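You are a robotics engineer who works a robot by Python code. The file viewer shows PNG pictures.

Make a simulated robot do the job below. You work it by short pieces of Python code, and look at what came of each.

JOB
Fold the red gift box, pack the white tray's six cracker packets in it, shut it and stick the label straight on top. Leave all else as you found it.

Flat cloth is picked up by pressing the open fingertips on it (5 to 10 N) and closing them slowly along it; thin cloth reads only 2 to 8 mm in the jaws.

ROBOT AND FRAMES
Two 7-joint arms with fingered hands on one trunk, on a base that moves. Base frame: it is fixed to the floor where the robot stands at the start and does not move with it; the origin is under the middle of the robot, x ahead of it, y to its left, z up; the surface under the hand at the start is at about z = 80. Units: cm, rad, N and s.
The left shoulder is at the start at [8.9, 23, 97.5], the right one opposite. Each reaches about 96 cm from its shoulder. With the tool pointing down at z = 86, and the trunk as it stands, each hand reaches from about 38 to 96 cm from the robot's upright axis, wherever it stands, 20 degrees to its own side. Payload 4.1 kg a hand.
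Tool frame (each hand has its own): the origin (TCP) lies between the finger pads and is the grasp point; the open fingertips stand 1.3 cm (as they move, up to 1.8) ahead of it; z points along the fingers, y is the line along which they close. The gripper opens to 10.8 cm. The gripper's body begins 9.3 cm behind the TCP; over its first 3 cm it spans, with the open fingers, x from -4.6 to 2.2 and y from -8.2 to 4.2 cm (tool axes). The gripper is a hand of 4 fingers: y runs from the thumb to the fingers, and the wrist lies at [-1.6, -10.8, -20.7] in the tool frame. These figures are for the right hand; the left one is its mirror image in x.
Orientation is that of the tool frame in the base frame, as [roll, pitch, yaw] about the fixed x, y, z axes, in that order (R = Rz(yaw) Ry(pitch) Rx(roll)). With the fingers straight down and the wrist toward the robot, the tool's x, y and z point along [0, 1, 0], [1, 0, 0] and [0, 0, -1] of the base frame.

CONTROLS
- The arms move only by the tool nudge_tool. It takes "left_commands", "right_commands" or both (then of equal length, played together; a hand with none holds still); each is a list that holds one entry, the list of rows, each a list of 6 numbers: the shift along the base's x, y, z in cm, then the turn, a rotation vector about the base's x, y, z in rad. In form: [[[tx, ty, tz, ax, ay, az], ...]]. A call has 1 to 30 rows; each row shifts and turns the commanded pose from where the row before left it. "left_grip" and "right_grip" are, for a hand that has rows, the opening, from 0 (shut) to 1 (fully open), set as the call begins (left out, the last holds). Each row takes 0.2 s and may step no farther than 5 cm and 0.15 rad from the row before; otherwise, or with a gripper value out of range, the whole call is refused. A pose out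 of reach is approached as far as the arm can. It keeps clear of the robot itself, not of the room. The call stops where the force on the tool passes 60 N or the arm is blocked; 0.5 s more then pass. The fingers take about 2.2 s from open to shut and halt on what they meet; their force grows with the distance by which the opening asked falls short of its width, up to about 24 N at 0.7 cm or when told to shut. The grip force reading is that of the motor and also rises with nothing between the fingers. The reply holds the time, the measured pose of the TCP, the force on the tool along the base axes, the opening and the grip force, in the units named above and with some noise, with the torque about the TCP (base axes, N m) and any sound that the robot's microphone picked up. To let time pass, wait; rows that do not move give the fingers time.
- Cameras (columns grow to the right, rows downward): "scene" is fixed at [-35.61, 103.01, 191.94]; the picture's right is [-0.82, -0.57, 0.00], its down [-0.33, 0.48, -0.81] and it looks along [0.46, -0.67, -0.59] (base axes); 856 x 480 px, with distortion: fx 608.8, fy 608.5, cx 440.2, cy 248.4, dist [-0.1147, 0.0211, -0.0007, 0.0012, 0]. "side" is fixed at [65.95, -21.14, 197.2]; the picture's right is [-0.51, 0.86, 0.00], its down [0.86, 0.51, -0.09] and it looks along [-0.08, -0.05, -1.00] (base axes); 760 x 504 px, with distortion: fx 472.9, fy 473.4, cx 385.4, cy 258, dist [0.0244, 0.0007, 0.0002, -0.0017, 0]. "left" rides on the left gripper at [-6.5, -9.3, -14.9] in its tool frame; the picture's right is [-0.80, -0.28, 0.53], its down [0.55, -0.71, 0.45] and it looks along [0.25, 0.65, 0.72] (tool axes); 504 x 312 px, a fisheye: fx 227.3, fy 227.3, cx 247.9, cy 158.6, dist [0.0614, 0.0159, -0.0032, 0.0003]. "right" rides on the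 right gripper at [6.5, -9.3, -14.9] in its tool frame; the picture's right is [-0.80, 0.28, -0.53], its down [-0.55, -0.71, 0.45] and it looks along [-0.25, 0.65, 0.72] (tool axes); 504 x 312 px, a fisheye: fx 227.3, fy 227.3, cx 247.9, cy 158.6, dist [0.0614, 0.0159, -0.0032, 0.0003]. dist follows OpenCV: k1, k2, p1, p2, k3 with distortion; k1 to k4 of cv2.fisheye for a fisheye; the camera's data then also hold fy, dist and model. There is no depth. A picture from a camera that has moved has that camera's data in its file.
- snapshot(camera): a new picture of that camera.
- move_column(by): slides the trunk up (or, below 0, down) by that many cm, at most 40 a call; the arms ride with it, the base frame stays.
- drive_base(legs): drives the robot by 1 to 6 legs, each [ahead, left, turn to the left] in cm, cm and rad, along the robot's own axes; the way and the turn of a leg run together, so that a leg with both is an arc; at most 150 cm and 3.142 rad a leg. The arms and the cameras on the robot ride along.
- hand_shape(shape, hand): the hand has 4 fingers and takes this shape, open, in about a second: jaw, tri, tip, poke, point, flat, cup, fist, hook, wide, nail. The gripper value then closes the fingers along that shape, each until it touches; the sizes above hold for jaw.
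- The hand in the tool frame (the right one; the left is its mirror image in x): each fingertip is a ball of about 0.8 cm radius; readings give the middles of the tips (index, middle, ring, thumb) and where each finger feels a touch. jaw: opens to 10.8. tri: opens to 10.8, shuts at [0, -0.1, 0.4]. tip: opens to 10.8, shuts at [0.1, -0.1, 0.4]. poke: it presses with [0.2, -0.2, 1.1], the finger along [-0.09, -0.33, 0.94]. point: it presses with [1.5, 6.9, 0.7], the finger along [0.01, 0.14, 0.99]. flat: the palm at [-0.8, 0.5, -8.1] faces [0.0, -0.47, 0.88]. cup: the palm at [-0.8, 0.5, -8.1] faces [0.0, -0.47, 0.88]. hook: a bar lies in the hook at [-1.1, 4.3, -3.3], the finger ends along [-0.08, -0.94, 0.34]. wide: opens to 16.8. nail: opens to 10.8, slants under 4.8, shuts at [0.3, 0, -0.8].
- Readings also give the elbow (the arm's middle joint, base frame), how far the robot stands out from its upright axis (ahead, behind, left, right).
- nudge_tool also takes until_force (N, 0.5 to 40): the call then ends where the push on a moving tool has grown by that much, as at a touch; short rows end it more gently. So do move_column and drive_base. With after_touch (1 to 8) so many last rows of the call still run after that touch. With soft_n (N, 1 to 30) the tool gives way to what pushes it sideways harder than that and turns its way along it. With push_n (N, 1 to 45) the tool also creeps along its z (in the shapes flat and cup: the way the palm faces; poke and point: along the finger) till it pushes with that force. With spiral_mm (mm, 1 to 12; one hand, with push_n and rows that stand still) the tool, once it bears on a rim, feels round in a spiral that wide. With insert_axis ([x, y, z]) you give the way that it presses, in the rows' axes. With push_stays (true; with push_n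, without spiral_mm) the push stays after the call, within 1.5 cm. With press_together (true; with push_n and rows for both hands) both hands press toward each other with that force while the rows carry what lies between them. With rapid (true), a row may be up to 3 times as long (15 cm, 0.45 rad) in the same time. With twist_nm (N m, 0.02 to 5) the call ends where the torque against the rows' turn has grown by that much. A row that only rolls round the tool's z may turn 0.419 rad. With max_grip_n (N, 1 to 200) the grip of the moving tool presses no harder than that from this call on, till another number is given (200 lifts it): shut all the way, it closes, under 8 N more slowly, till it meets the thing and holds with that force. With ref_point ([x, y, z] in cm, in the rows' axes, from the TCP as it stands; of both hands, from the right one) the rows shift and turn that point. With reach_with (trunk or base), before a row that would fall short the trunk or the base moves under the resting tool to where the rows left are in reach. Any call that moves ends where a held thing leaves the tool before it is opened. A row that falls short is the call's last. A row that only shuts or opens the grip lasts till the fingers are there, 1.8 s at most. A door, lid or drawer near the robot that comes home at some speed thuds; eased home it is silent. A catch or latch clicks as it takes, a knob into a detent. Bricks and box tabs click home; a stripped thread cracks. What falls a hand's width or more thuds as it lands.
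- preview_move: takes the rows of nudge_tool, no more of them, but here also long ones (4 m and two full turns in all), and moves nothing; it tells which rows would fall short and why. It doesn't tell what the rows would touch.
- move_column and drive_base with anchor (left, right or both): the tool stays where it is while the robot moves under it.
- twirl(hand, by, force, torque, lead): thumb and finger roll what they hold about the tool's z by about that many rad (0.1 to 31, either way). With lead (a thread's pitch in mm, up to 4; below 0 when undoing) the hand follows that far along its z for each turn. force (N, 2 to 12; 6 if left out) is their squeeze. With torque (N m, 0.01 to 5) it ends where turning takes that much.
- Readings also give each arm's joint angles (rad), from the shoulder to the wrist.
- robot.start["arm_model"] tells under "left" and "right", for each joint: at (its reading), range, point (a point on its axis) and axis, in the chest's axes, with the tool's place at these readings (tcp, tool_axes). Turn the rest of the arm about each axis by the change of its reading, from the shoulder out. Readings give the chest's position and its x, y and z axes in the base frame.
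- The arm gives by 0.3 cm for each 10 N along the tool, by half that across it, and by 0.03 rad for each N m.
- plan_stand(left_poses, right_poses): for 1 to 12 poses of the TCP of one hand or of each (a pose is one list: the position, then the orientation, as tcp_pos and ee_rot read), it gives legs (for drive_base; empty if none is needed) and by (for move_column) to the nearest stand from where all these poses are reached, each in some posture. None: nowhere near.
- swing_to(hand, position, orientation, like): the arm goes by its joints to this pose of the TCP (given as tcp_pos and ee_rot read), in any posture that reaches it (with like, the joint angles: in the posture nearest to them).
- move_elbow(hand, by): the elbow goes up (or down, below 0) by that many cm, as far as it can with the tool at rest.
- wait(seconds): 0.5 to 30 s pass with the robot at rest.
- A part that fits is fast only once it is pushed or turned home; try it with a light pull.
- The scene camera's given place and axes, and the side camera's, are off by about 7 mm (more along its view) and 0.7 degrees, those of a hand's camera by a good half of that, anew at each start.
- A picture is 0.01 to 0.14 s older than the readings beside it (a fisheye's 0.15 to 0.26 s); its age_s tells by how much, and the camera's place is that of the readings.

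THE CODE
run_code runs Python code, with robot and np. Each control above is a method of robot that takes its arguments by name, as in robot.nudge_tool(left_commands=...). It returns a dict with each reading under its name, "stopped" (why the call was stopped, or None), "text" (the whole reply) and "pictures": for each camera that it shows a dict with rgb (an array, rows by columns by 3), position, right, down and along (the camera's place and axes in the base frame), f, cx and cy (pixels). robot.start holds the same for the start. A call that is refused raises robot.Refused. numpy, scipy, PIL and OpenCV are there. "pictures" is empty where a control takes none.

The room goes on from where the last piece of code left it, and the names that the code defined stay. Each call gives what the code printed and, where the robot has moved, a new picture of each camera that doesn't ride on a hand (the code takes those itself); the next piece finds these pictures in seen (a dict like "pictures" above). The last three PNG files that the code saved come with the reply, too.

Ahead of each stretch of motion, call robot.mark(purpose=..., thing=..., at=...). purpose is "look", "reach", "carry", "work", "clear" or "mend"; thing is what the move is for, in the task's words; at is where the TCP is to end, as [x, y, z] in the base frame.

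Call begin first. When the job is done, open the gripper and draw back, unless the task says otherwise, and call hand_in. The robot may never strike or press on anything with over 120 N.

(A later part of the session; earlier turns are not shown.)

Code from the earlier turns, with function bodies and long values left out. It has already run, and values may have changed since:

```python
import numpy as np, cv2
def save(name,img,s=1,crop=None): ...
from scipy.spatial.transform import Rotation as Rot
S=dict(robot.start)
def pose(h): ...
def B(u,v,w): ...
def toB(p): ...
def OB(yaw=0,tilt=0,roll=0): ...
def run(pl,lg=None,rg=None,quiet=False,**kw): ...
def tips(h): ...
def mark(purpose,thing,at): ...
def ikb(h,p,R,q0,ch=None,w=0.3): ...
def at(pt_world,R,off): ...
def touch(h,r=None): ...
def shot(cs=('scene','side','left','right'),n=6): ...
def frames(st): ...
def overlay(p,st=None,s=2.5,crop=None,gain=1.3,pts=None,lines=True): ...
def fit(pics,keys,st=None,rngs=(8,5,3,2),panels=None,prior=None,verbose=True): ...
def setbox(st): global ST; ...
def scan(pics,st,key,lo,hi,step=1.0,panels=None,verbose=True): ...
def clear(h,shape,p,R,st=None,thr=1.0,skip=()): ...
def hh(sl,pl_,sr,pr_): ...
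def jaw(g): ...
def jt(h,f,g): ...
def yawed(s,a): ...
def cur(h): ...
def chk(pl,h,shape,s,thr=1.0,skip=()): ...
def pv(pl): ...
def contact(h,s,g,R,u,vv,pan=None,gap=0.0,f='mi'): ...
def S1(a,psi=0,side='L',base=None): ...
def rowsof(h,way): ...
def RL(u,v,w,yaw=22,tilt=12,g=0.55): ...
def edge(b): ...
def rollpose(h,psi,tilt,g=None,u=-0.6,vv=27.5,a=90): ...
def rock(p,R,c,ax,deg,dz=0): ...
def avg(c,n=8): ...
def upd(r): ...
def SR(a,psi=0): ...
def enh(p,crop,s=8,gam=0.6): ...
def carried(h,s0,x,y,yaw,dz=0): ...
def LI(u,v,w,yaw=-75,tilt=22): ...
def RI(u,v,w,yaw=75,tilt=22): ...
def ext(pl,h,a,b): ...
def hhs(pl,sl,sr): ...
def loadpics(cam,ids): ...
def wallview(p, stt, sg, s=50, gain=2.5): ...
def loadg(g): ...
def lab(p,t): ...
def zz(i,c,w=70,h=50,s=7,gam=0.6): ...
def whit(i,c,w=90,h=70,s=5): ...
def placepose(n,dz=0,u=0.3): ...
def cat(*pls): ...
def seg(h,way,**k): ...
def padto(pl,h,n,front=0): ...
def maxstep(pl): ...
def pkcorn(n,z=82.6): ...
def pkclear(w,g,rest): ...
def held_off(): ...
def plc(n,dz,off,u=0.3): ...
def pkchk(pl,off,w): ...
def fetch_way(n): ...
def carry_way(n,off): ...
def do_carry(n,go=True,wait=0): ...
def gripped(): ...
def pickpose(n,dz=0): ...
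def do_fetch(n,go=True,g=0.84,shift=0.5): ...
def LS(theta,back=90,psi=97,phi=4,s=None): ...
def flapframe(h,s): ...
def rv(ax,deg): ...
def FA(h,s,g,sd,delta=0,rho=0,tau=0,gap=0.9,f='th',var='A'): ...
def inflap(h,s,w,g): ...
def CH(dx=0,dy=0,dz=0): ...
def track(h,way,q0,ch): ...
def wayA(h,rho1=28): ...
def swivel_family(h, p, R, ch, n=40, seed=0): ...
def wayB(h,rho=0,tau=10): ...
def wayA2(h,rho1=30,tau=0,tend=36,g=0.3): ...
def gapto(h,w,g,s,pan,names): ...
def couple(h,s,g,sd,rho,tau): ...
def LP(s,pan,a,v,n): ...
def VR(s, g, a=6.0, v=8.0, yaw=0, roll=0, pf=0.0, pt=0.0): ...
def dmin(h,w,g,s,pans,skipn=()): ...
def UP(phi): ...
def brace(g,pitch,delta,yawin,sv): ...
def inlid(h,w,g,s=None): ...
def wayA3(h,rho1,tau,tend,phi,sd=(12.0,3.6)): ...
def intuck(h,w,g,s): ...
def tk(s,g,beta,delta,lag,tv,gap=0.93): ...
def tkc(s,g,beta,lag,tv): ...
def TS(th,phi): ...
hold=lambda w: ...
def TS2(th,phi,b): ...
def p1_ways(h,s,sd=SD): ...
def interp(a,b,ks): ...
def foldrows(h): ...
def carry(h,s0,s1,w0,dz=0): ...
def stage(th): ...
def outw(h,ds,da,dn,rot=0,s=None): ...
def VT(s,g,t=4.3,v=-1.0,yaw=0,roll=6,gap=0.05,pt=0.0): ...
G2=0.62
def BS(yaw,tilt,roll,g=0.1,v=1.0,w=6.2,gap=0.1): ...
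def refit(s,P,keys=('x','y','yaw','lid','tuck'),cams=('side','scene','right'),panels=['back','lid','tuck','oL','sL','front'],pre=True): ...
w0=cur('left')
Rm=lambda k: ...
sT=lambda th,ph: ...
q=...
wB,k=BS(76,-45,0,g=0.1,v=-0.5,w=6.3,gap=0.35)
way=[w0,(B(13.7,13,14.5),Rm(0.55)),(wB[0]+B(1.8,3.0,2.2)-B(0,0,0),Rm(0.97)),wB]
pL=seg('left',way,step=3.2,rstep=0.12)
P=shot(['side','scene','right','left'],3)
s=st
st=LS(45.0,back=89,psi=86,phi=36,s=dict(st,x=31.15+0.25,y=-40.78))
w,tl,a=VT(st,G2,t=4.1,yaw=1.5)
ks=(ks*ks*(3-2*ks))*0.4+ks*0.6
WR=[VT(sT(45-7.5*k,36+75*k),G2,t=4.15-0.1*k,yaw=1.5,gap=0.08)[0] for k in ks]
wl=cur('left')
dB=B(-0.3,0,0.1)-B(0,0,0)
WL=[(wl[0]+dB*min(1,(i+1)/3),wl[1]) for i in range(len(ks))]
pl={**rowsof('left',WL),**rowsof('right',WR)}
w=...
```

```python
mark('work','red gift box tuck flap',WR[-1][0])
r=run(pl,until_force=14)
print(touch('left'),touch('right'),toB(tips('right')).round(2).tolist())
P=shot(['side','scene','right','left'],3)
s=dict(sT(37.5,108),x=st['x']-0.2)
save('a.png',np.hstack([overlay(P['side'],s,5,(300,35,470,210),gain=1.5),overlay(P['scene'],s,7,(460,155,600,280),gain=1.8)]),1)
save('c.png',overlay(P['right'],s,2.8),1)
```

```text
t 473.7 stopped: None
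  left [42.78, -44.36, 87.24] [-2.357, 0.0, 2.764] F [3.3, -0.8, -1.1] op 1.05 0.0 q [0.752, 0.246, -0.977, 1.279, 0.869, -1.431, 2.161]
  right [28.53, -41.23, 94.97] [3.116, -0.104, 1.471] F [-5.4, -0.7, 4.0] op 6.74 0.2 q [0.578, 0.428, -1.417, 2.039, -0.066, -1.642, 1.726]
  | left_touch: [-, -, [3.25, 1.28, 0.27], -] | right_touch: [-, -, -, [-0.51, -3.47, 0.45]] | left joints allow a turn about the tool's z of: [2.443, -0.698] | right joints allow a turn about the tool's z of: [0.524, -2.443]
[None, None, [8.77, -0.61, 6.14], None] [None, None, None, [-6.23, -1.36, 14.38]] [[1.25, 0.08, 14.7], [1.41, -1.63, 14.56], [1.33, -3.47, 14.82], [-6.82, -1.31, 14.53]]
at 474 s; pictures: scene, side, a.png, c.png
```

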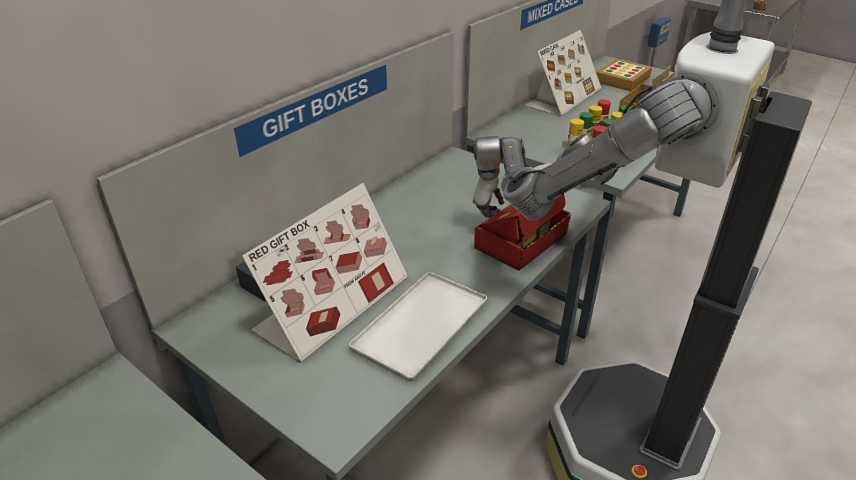

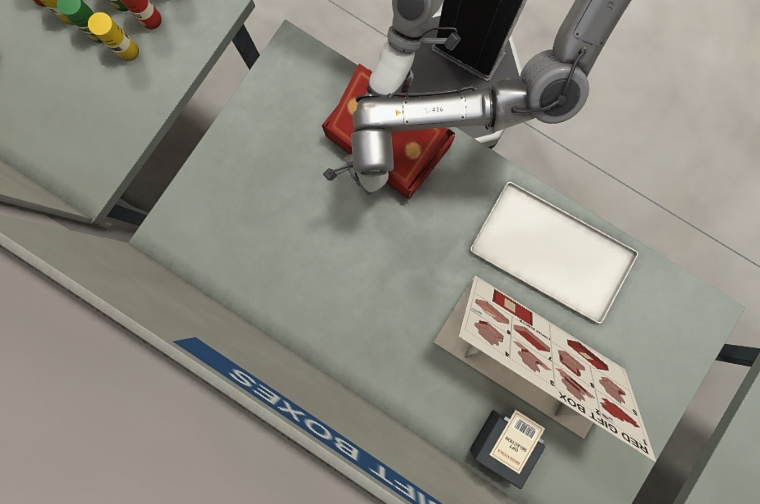

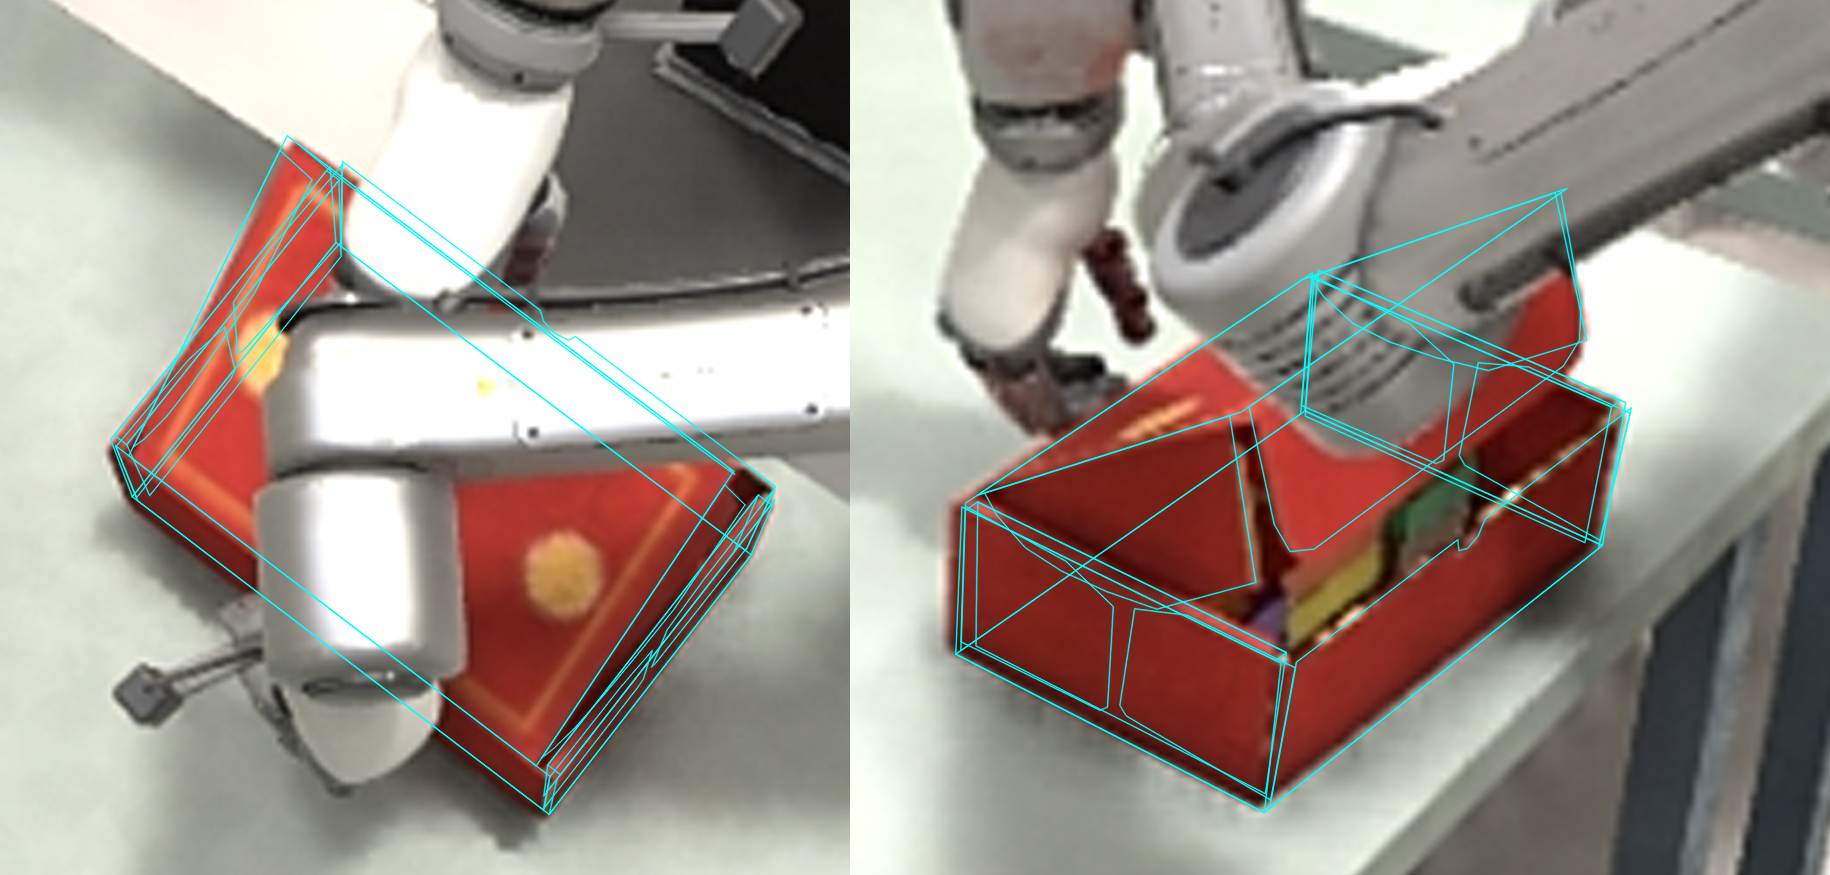

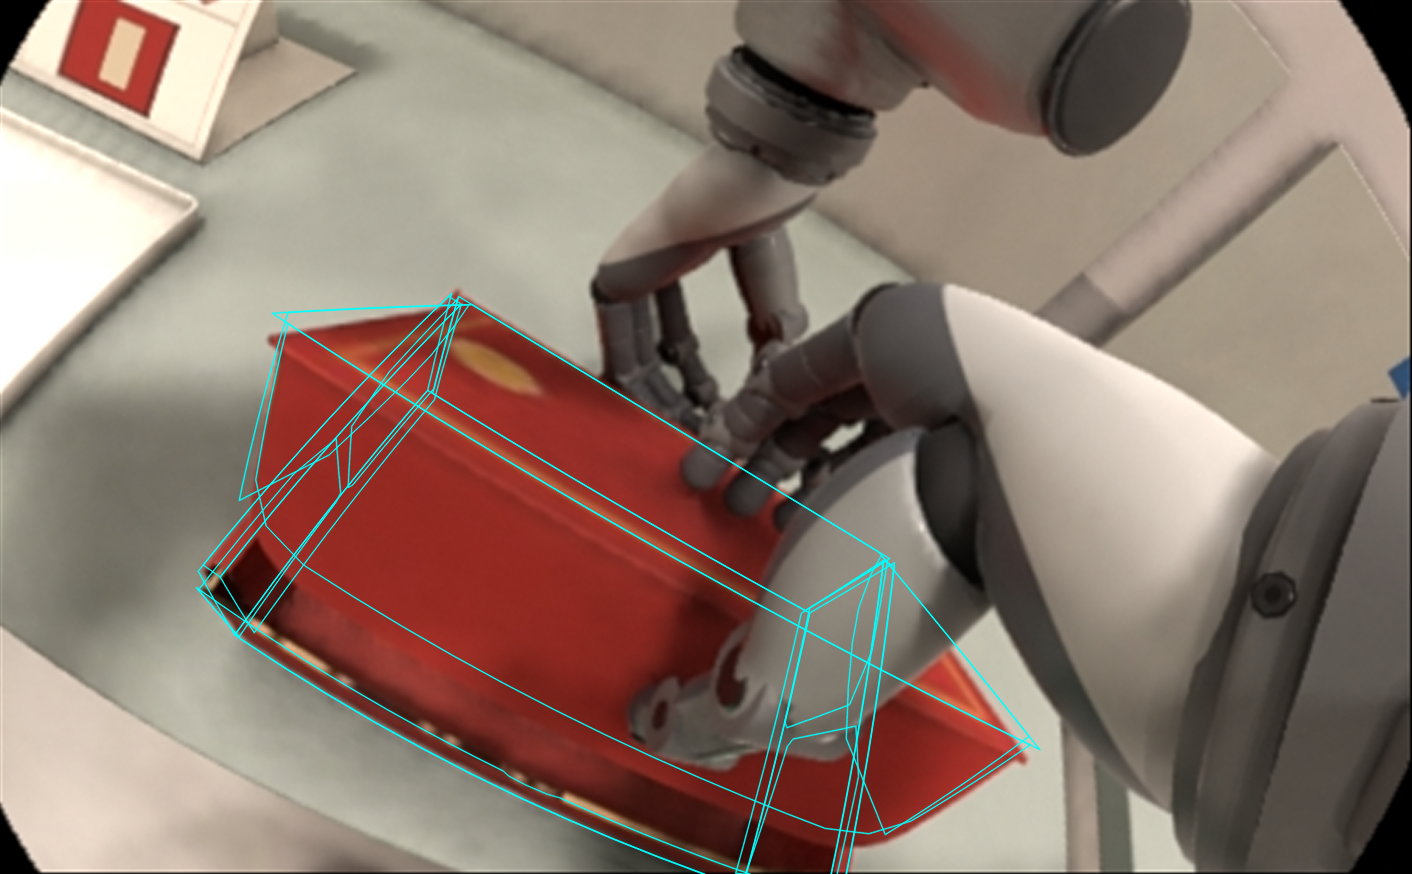

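```python
s=dict(sT(34,105),x=st['x']+0.1)
s=scan([P['right']],s,'lid',52,61,0.5,panels=['lid']); s=scan([P['right'],P['scene']],s,'tuck',92,116,1); s=scan([P['right'],P['scene']],s,'front',82,92,0.5,panels=['front'])
s=fit([P[c] for c in ('side','scene','right')],['x','y','yaw','lid','tuck','front','back'],s,rngs=(3,2,2),panels=['back','lid','tuck','oL','sL','front','dL'])
print(180-s['back']-s['lid']); setbox(s)
print('tuck tip',toB(LP(s,'tuck',7.35,0,0)).round(2),'crease',toB(LP(s,'tuck',0,0,0)).round(2),'front top',toB(frames(s)['front'][1]+frames(s)['front'][0]@[-16.35,0,0]).round(2))
print(inlid('right',pose('right'),G2,s), intuck('right',pose('right'),G2,s)['th'],touch('left'),touch('right'))
save('a.png',np.hstack([overlay(P['side'],s,5,(300,35,470,210),gain=1.5),overlay(P['scene'],s,7,(460,155,600,280),gain=1.8)]),1)
save('c.png',overlay(P['right'],s,2.8,gain=1.8),1)
```

```text
lid best 56.5 per cam {'right': np.float64(56.5)}
tuck best 103.0 per cam {'right': np.float64(103.0), 'scene': np.float64(104.0)}
front best 86.0 per cam {'right': np.float64(84.5), 'scene': np.float64(86.5)}
[76, 84, 107] {'x': np.float64(31.34), 'y': np.float64(-40.83), 'yaw': np.float64(-7.19), 'lid': np.float64(56.42), 'tuck': np.float64(101.81), 'front': np.float64(86.1), 'back': np.float64(88.65)} res 0.36
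34.93074267089387
tuck tip [-7.9   0.   10.63] crease [-5.01  0.   17.39] front top [-8.91 -0.    8.05]
{'ix': [9.82, 0.28, -1.5], 'mi': [9.67, -1.61, -1.37], 'ri': [9.76, -3.44, -1.56], 'th': [16.44, -1.22, 3.36]} [3.31, -1.22, -0.58] [None, None, [8.82, -0.57, 6.14], None] [None, None, None, [-6.18, -1.29, 14.38]]
at 474 s; pictures: a.png, c.png
```

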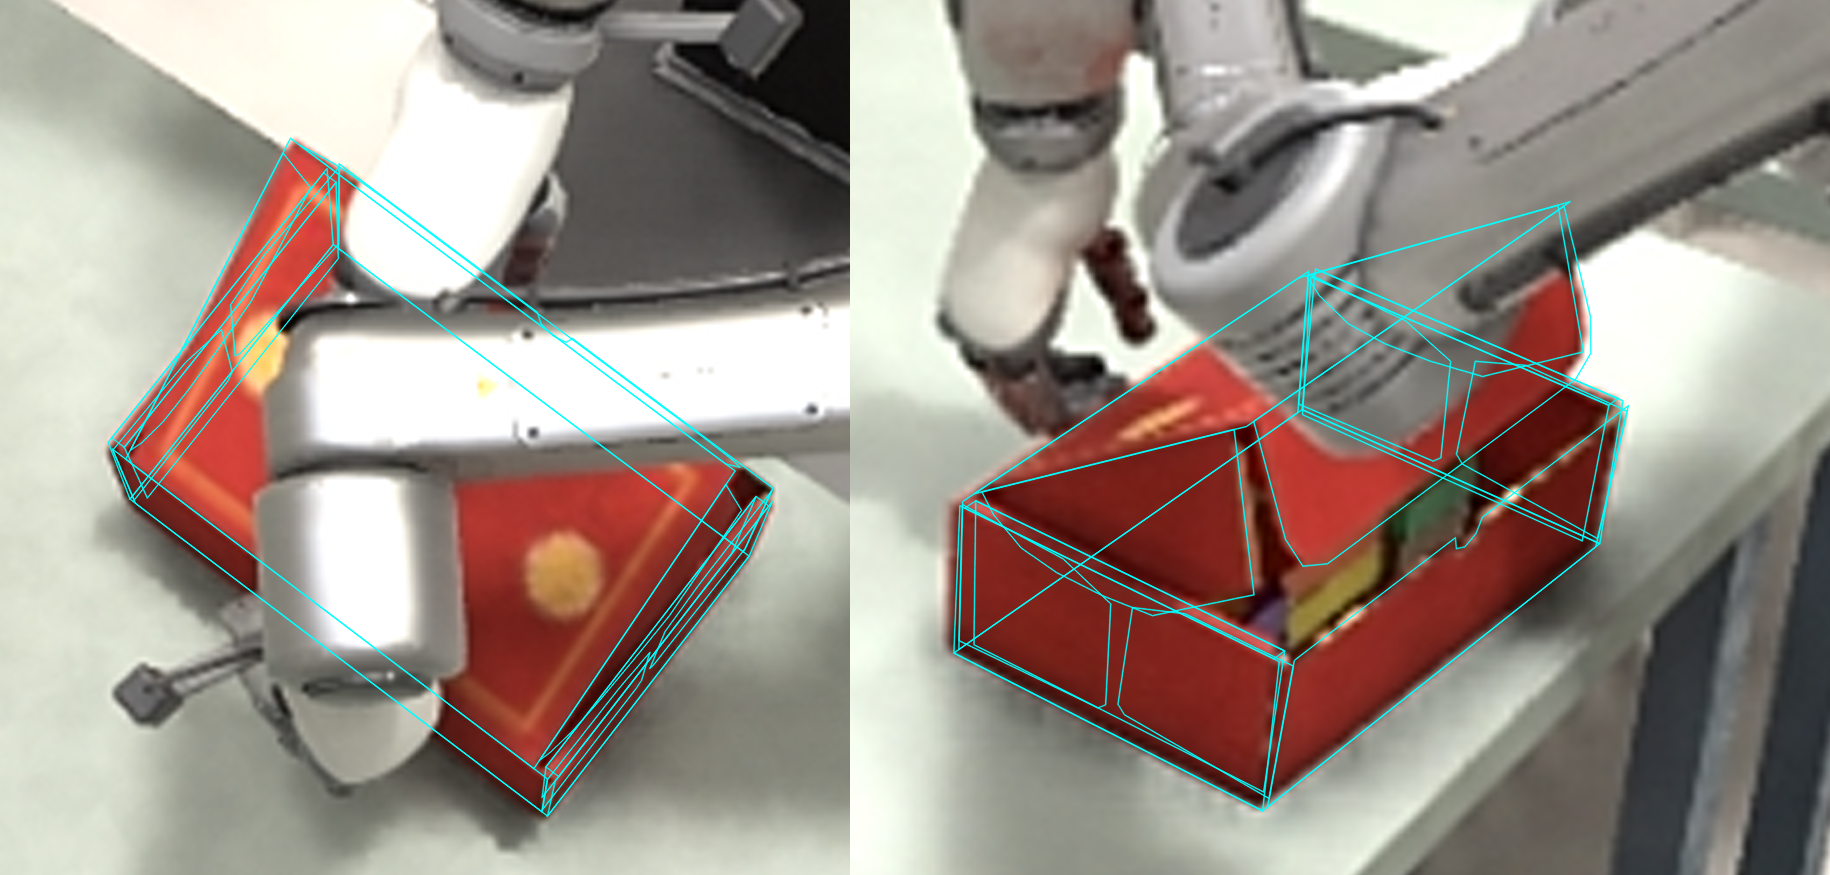

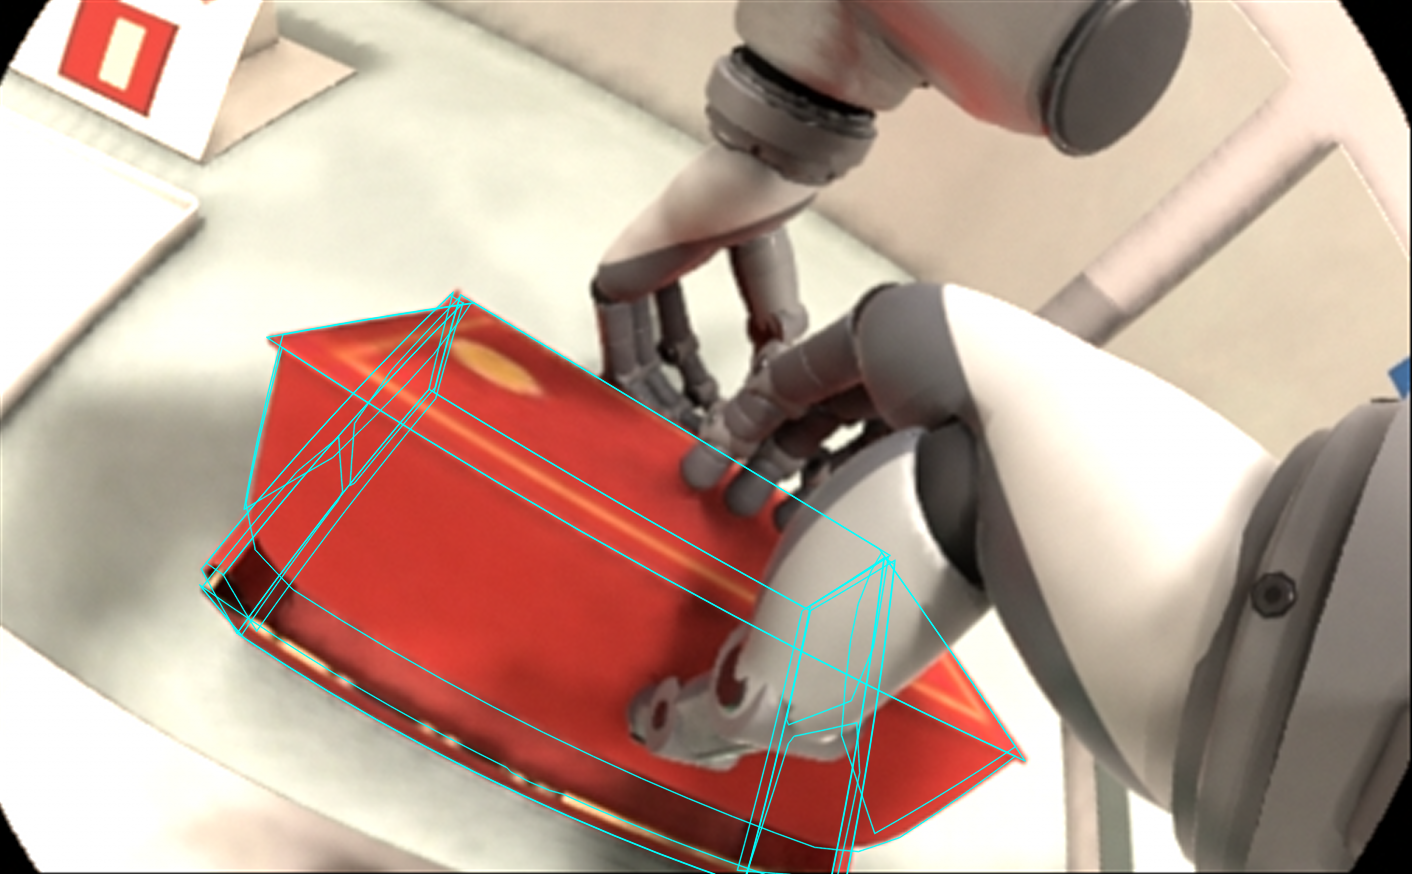

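```python
st=dict(s,tuck=104); st['x']+=0.15; setbox(st)
th1=180-st['back']-st['lid']
def lidmove(w0,s0,s1):
    R0_,t0=frames(s0)['lid']; R1,t1=frames(s1)['lid']; Rr=R1@R0_.T
    return (t1+Rr@(w0[0]-t0),Rr@w0[1])
sTh=lambda th,ph=104: dict(st,lid=180-st['back']-th,tuck=ph)
ths=th1+(18-th1)*np.array([0.07,0.2,0.36,0.52,0.68,0.82,0.94,1.0])
w0=cur('right'); WR=[lidmove(w0,st,sTh(t)) for t in ths]
pl=rowsof('right',WR); print(maxstep(pl))
for t,w in zip(ths,WR): print(round(t,1),toB(w[0]).round(1),toB(LP(sTh(t),'tuck',7.35,0,0)).round(1),clear('right',jaw(G2),w[0],w[1],sTh(t),1.0))
if pv(pl):
    mark('work','red gift box lid and tuck flap',WR[-1][0])
    r=run(pl,until_force=12)
    print(S['left_ft_force'],touch('left'),touch('right'),toB(tips('right')).round(2).tolist())
    P=shot(['side','scene','right'],3)
    s=dict(sTh(18),x=st['x']-0.15)
    save('a.png',np.hstack([overlay(P['side'],s,5,(300,35,470,210),gain=1.5),overlay(P['scene'],s,7,(460,155,600,280),gain=1.8)]),1)
    save('c.png',np.vstack([overlay(P['right'],s,2.4,gain=1.8),overlay(P['right'],s,2.4,gain=1.8,lines=False)]),1)
```

```text
{'right': (0.62, 0.047, 8)}
33.7 [-2.8 -0.5 14.6] [-7.7 -0.  10.2] thT-tuck -0.4, miT-lid 0.4, ixT-lid 0.6, riT-lid 0.6
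31.5 [-3.  -0.5 14.1] [-7.8  0.   9.6] thT-tuck -0.4, miT-lid 0.4, ixT-lid 0.6, riT-lid 0.6
28.8 [-3.3 -0.5 13.6] [-7.8 -0.   8.8] thT-tuck -0.4, miT-lid 0.4, ixT-lid 0.6, riT-lid 0.6
26.1 [-3.6 -0.5 13. ] [-7.8 -0.   8. ] thT-tuck -0.4, miT-lid 0.4, ixT-lid 0.6, riT-lid 0.6
23.4 [-3.8 -0.5 12.4] [-7.8 -0.   7.2] thT-tuck -0.4, miT-lid 0.4, ixT-lid 0.6, riT-lid 0.6
21.0 [-4.  -0.5 11.9] [-7.8  0.   6.6] thT-tuck -0.4, miT-lid 0.4, ixT-lid 0.6, riT-lid 0.6
19.0 [-4.1 -0.5 11.5] [-7.7 -0.   6. ] thT-tuck -0.4, miT-lid 0.4, ixT-lid 0.6, riT-lid 0.6
18.0 [-4.2 -0.5 11.2] [-7.7 -0.   5.7] thT-tuck -0.4, miT-lid 0.4, ixT-lid 0.6, riT-lid 0.6, thT-front 0.9
8 rows: every row is in reach
right fingertips at the last pose, as now bent (base frame): [[31.3, -40.4, 92.1], [31.2, -42.2, 92.0], [30.9, -44.0, 92.2], [23.6, -40.8, 89.6]]
t 476.1 stopped: None
  right [27.05, -40.81, 91.26] [2.814, -0.093, 1.501] F [-3.3, 0.1, 2.8] op 6.71 0.1 q [0.508, 0.394, -1.609, 1.866, -0.496, -1.606, 1.876]
  | left_touch: [-, -, [3.29, 1.19, 0.29], -] | right_touch: [-, [-1.41, 3.96, 1.28], -, [-0.55, -3.51, 0.6]] | right joints allow a turn about the tool's z of: [1.222, -2.967]
[3.4, -0.1, -0.2] [None, None, [8.61, -0.61, 6.19], None] [None, [-0.17, -1.72, 11.19], None, [-7.51, -1.1, 9.52]] [[-0.47, 0.35, 12.2], [-0.27, -1.36, 12.11], [-0.43, -3.2, 12.33], [-8.13, -1.03, 9.65]]
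at 476 s; pictures: scene, side, a.png, c.png
```

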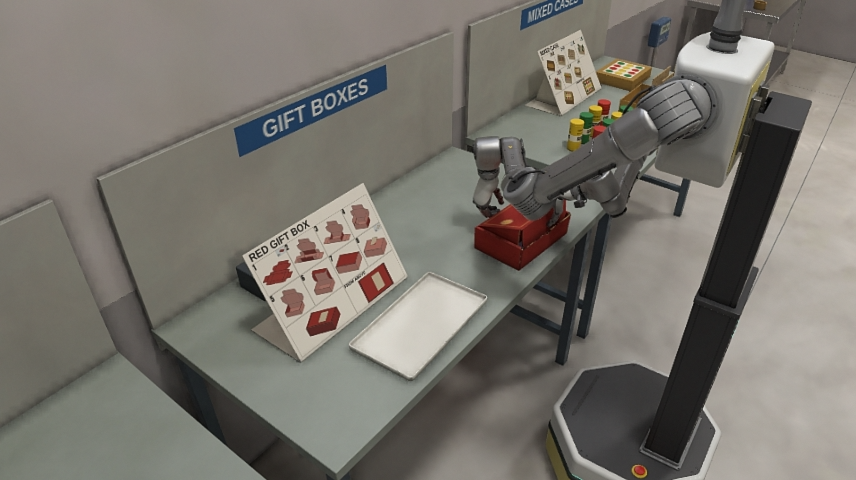

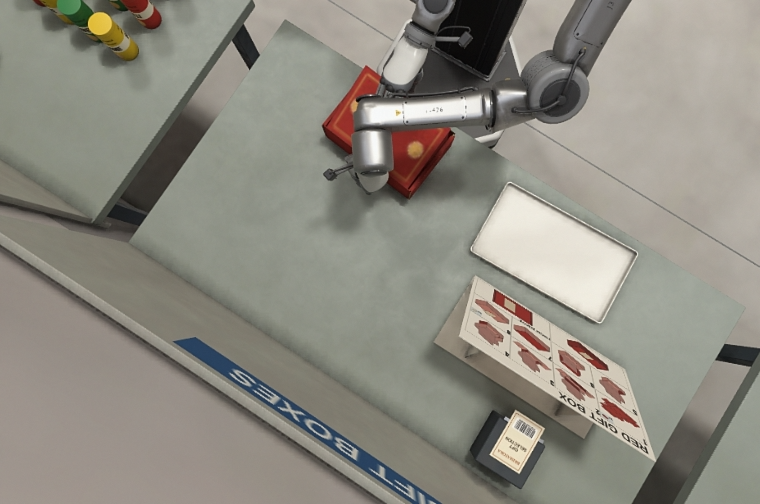

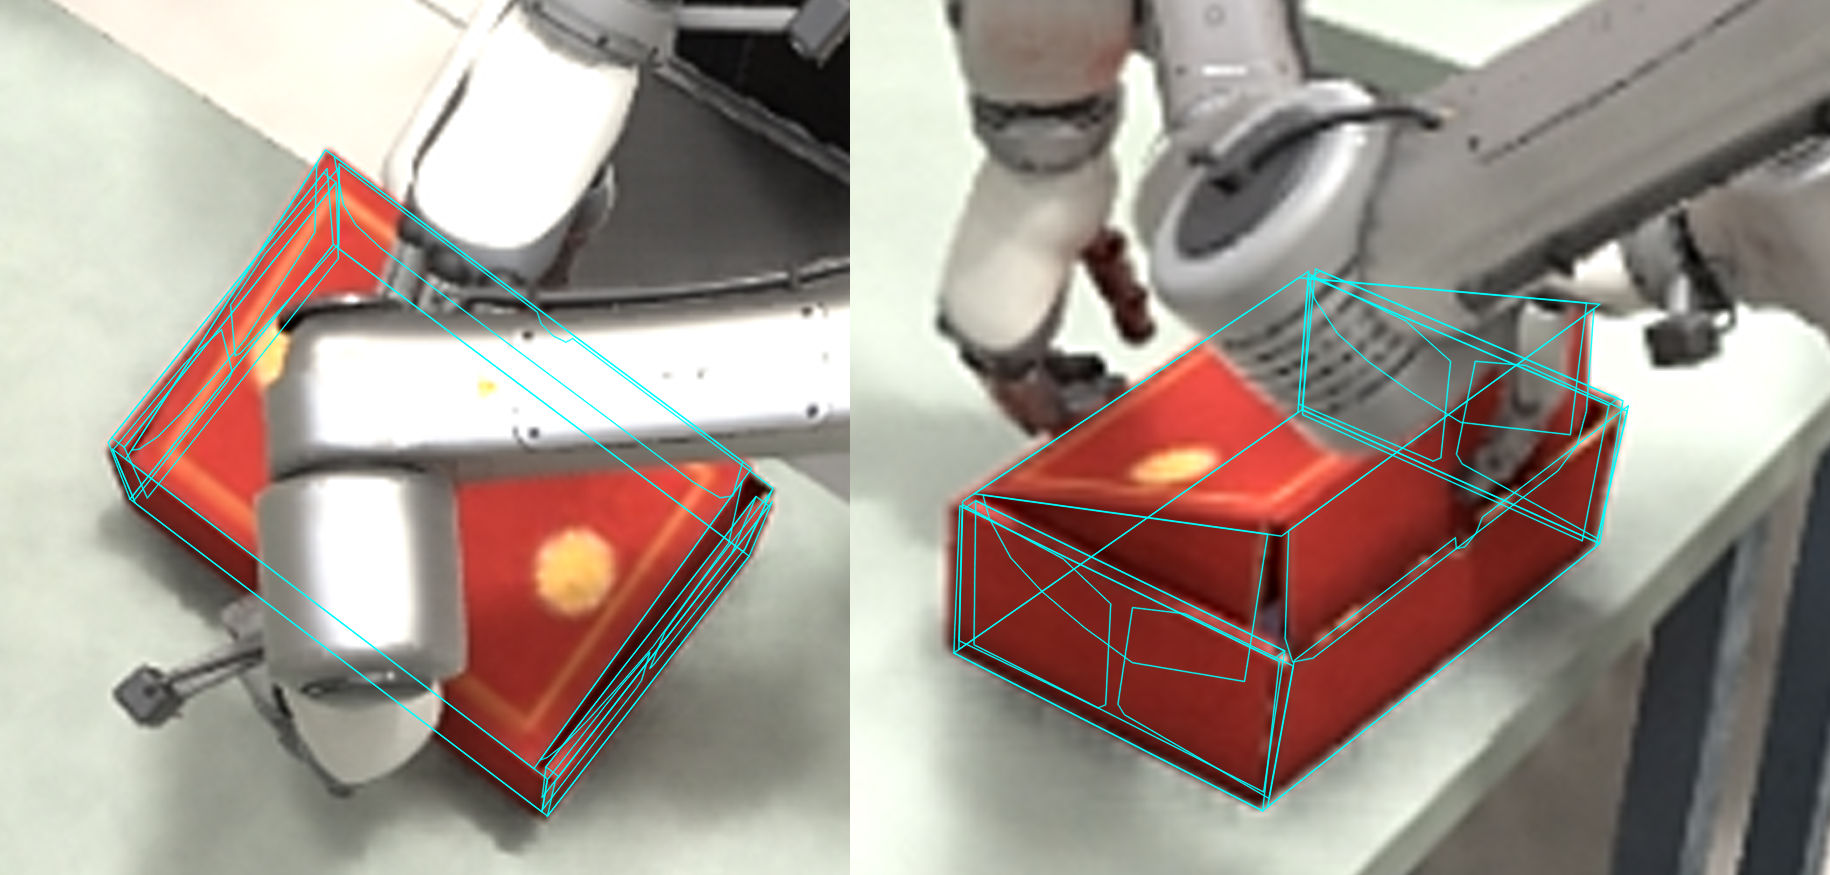

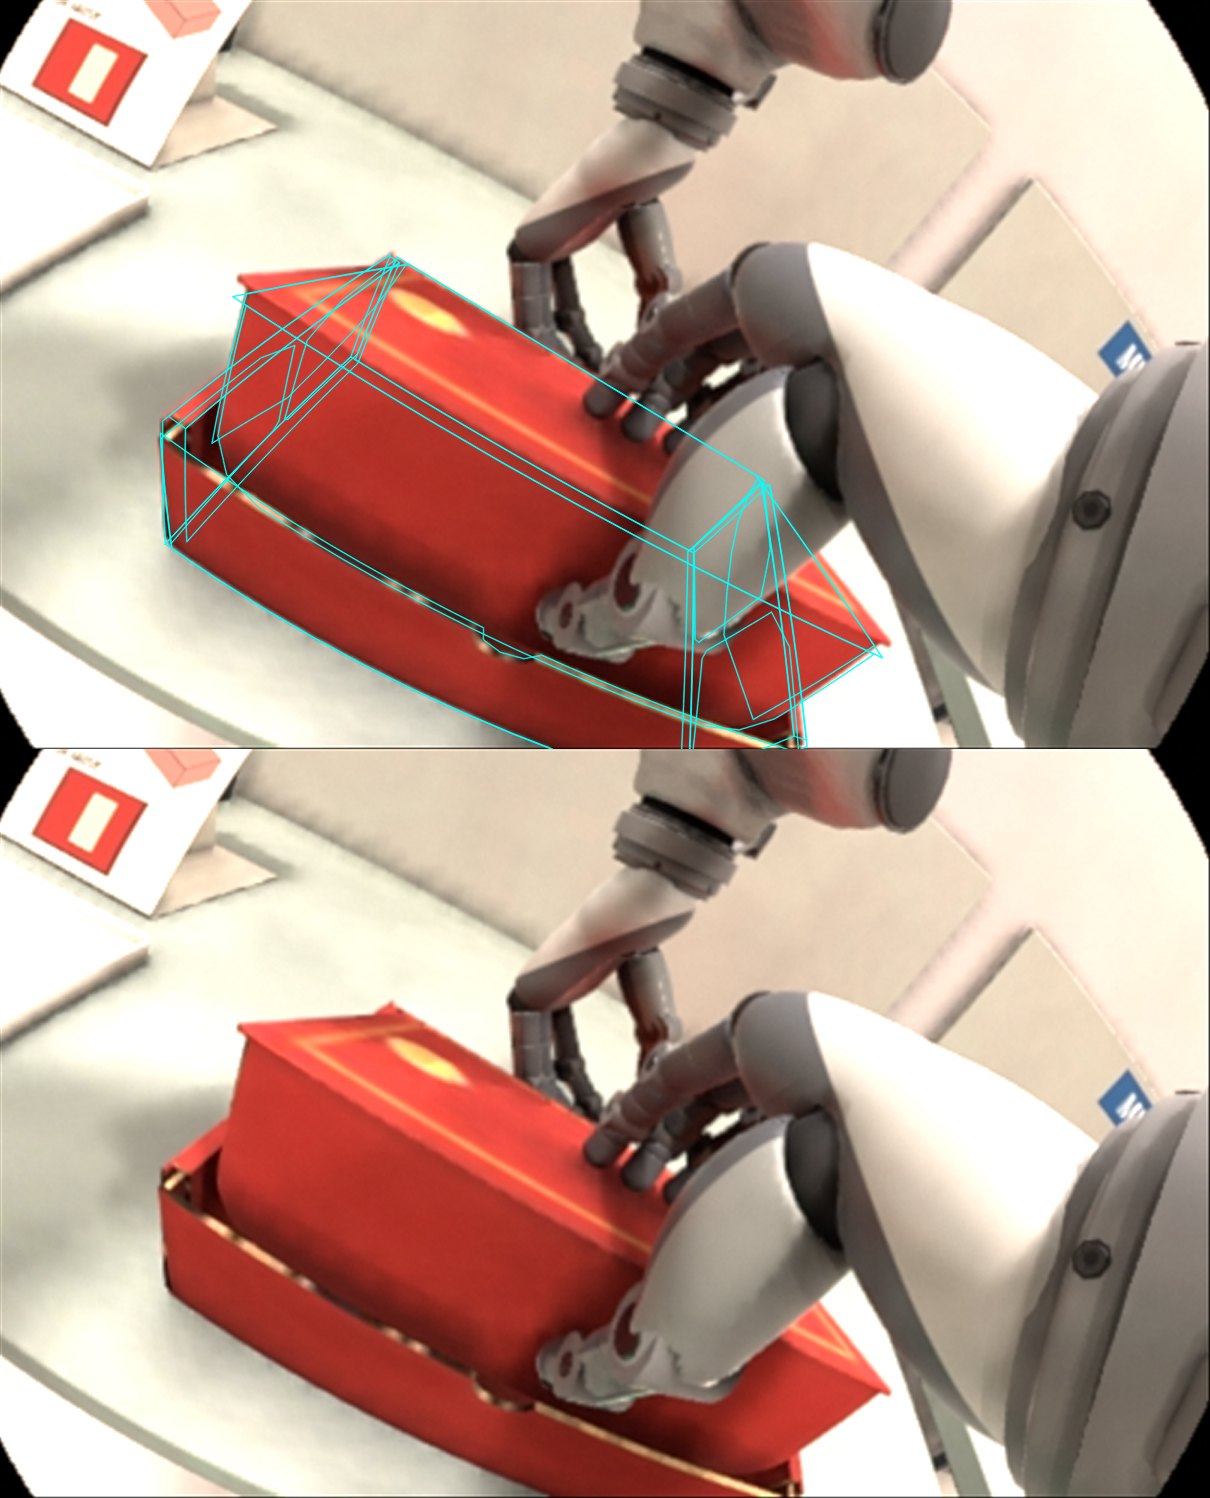

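```python
G3=0.72
s0=sTh(20.4); print(inlid('right',cur('right'),G2,s0))
mi0=inlid('right',cur('right'),G2,s0)['mi']
ths=np.array([20.0,19,17,14,11,8,5.5,3.5,2,0.8,-0.4,-1.6]); gs=np.minimum(G2+0.06*(np.arange(len(ths))+1),G3)
WR=[]
for t,g in zip(ths,gs):
    k=(20.4-t)/20.4; tl=18.8+(-2.5-18.8)*min(k,1)
    WR.append(at(LP(sTh(t),'lid',mi0[0]-0.45*k,mi0[1],mi0[2]),OB(1.5,tl,6),jt('right','mi',g)))
    w=WR[-1]; print(t,toB(w[0]).round(2),toB(w[0]+w[1]@jt('right','th',g)).round(1),toB(w[0]+w[1]@jt('right','mi',g)).round(2),clear('right',jaw(g),w[0],w[1],sTh(t,min(104,87+t*0.55)),0.7))
pl=rowsof('right',WR); print(maxstep(pl), np.degrees(Rot.from_matrix(WR[0][1]@cur('right')[1].T).as_rotvec()).round(1)); pv(pl)
```

```text
{'ix': [9.72, 0.52, -1.02], 'mi': [9.56, -1.37, -0.89], 'ri': [9.66, -3.2, -1.08], 'th': [16.1, -0.95, 4.15]}
20.0 [-4.48 -0.38 11.11] [-8.6 -0.8  9.4] [-0.12 -1.37 12.02] thT-tuck -0.2, miT-lid 0.0, riT-lid 0.2, ixT-lid 0.2, thT-front 0.5
19.0 [-4.75 -0.39 10.97] [-9.1 -0.8  9.3] [-0.17 -1.37 11.86] miT-lid 0.0, riT-lid 0.2, ixT-lid 0.2, thT-tuck 0.2, thT-front 0.3
17.0 [-4.88 -0.41 10.81] [-9.3 -0.8  9.3] [-0.26 -1.37 11.54] miT-lid 0.0, riT-lid 0.2, ixT-lid 0.2, thT-front 0.4, thT-tuck 0.4
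14.0 [-5.03 -0.44 10.58] [-9.5 -0.9  9.3] [-0.37 -1.37 11.06] miT-lid 0.0, ixT-lid 0.2, riT-lid 0.2, thT-front 0.5, thT-tuck 0.6
11.0 [-5.14 -0.46 10.35] [-9.7 -1.   9.3] [-0.46 -1.37 10.58] miT-lid 0.0, ixT-lid 0.2, riT-lid 0.2, thT-front 0.6
8.0 [-5.21 -0.49 10.12] [-9.8 -1.   9.4] [-0.52 -1.37 10.09] miT-lid 0.0, ixT-lid 0.2, riT-lid 0.2, thT-front 0.6
5.5 [-5.24 -0.51  9.93] [-9.9 -1.1  9.4] [-0.55 -1.37  9.69] miT-lid 0.0, ixT-lid 0.2, riT-lid 0.2, thT-front 0.7
3.5 [-5.24 -0.53  9.78] [-9.9 -1.1  9.4] [-0.56 -1.37  9.37] miT-lid 0.0, ixT-lid 0.2, riT-lid 0.2, thT-front 0.7
2.0 [-5.24 -0.54  9.66] [-9.9 -1.1  9.4] [-0.56 -1.37  9.13] miT-lid 0.0, ixT-lid 0.2, riT-lid 0.2, thT-front 0.7
0.8 [-5.22 -0.55  9.57] [-9.9 -1.1  9.4] [-0.56 -1.37  8.94] miT-lid 0.0, ixT-lid 0.2, riT-lid 0.2
-0.4 [-5.21 -0.56  9.45] [-9.8 -1.2  9.4] [-0.55 -1.37  8.74] miT-lid 0.0, ixT-lid 0.2, riT-lid 0.2, thT-front 0.7
-1.6 [-5.19 -0.56  9.26] [-9.8 -1.2  9.2] [-0.54 -1.37  8.55] miT-lid 0.0, ixT-lid 0.2, riT-lid 0.2, thT-front 0.5
{'right': (0.35, 0.055, 12)} [ 0.7  0.4 -1.5]
12 rows: every row is in reach
right fingertips at the last pose, as now bent (base frame): [[30.4, -40.3, 88.6], [30.2, -42.1, 88.6], [30.0, -43.9, 88.8], [22.1, -40.7, 89.1]]
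at 476 s; pictures: scene, side
```

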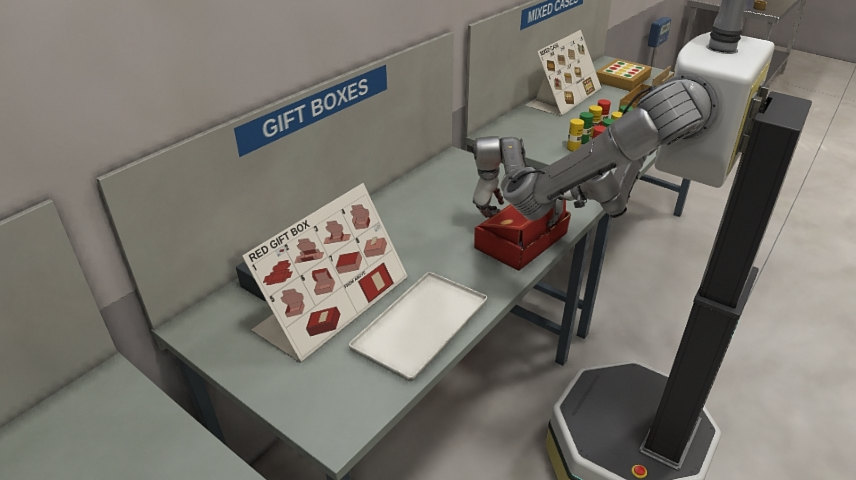

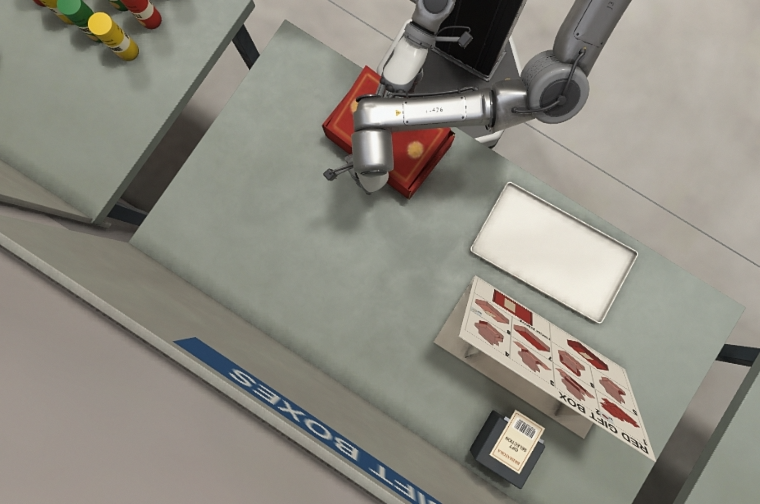

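```python
WR=[]
for i,(t,g) in enumerate(zip(ths,gs)):
    k=(20.4-t)/20.4; tl=(18.2 if i==0 else 17.2)+(-4-17.2)*min(k,1)
    WR.append(at(LP(sTh(t),'lid',mi0[0]-0.45*k,mi0[1],mi0[2]),OB(2.5,tl,6),jt('right','mi',g)))
pl=rowsof('right',WR)
mark('work','red gift box lid, pressed shut',WR[-1][0])
r=run(pl,rg=G3,until_force=16)
print(S['left_ft_force'],touch('left'),touch('right'),toB(tips('right')).round(2).tolist())
P=shot(['side','scene','right'],3)
s=dict(sTh(0,88),x=st['x']-0.15)
save('a.png',np.hstack([overlay(P['side'],s,5,(300,35,470,210),gain=1.5),overlay(P['scene'],s,7,(460,155,600,280),gain=1.8)]),1)
save('c.png',np.vstack([overlay(P['right'],s,2.4,gain=1.6),overlay(P['right'],s,2.4,gain=1.6,lines=False)]),1)
```

```text
t 479.0 stopped: None
  right [26.24, -40.94, 89.48] [-3.083, -0.105, 1.487] F [0.0, 0.8, 3.7] op 7.77 0.1 q [0.534, 0.429, -1.459, 1.953, -0.042, -1.529, 1.747]
  | right_touch: [-, [-1.42, 4.39, 1.38], -, -] | right joints allow a turn about the tool's z of: [0.873, -2.618]
[-0.9, -1.0, 0.0] None [None, [-0.85, -1.83, 7.71], None, None] [[-0.53, 0.27, 8.79], [-0.86, -1.43, 8.7], [-0.33, -3.34, 8.9], [-9.85, -1.54, 9.39]]
at 479 s; pictures: scene, side, a.png, c.png
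```

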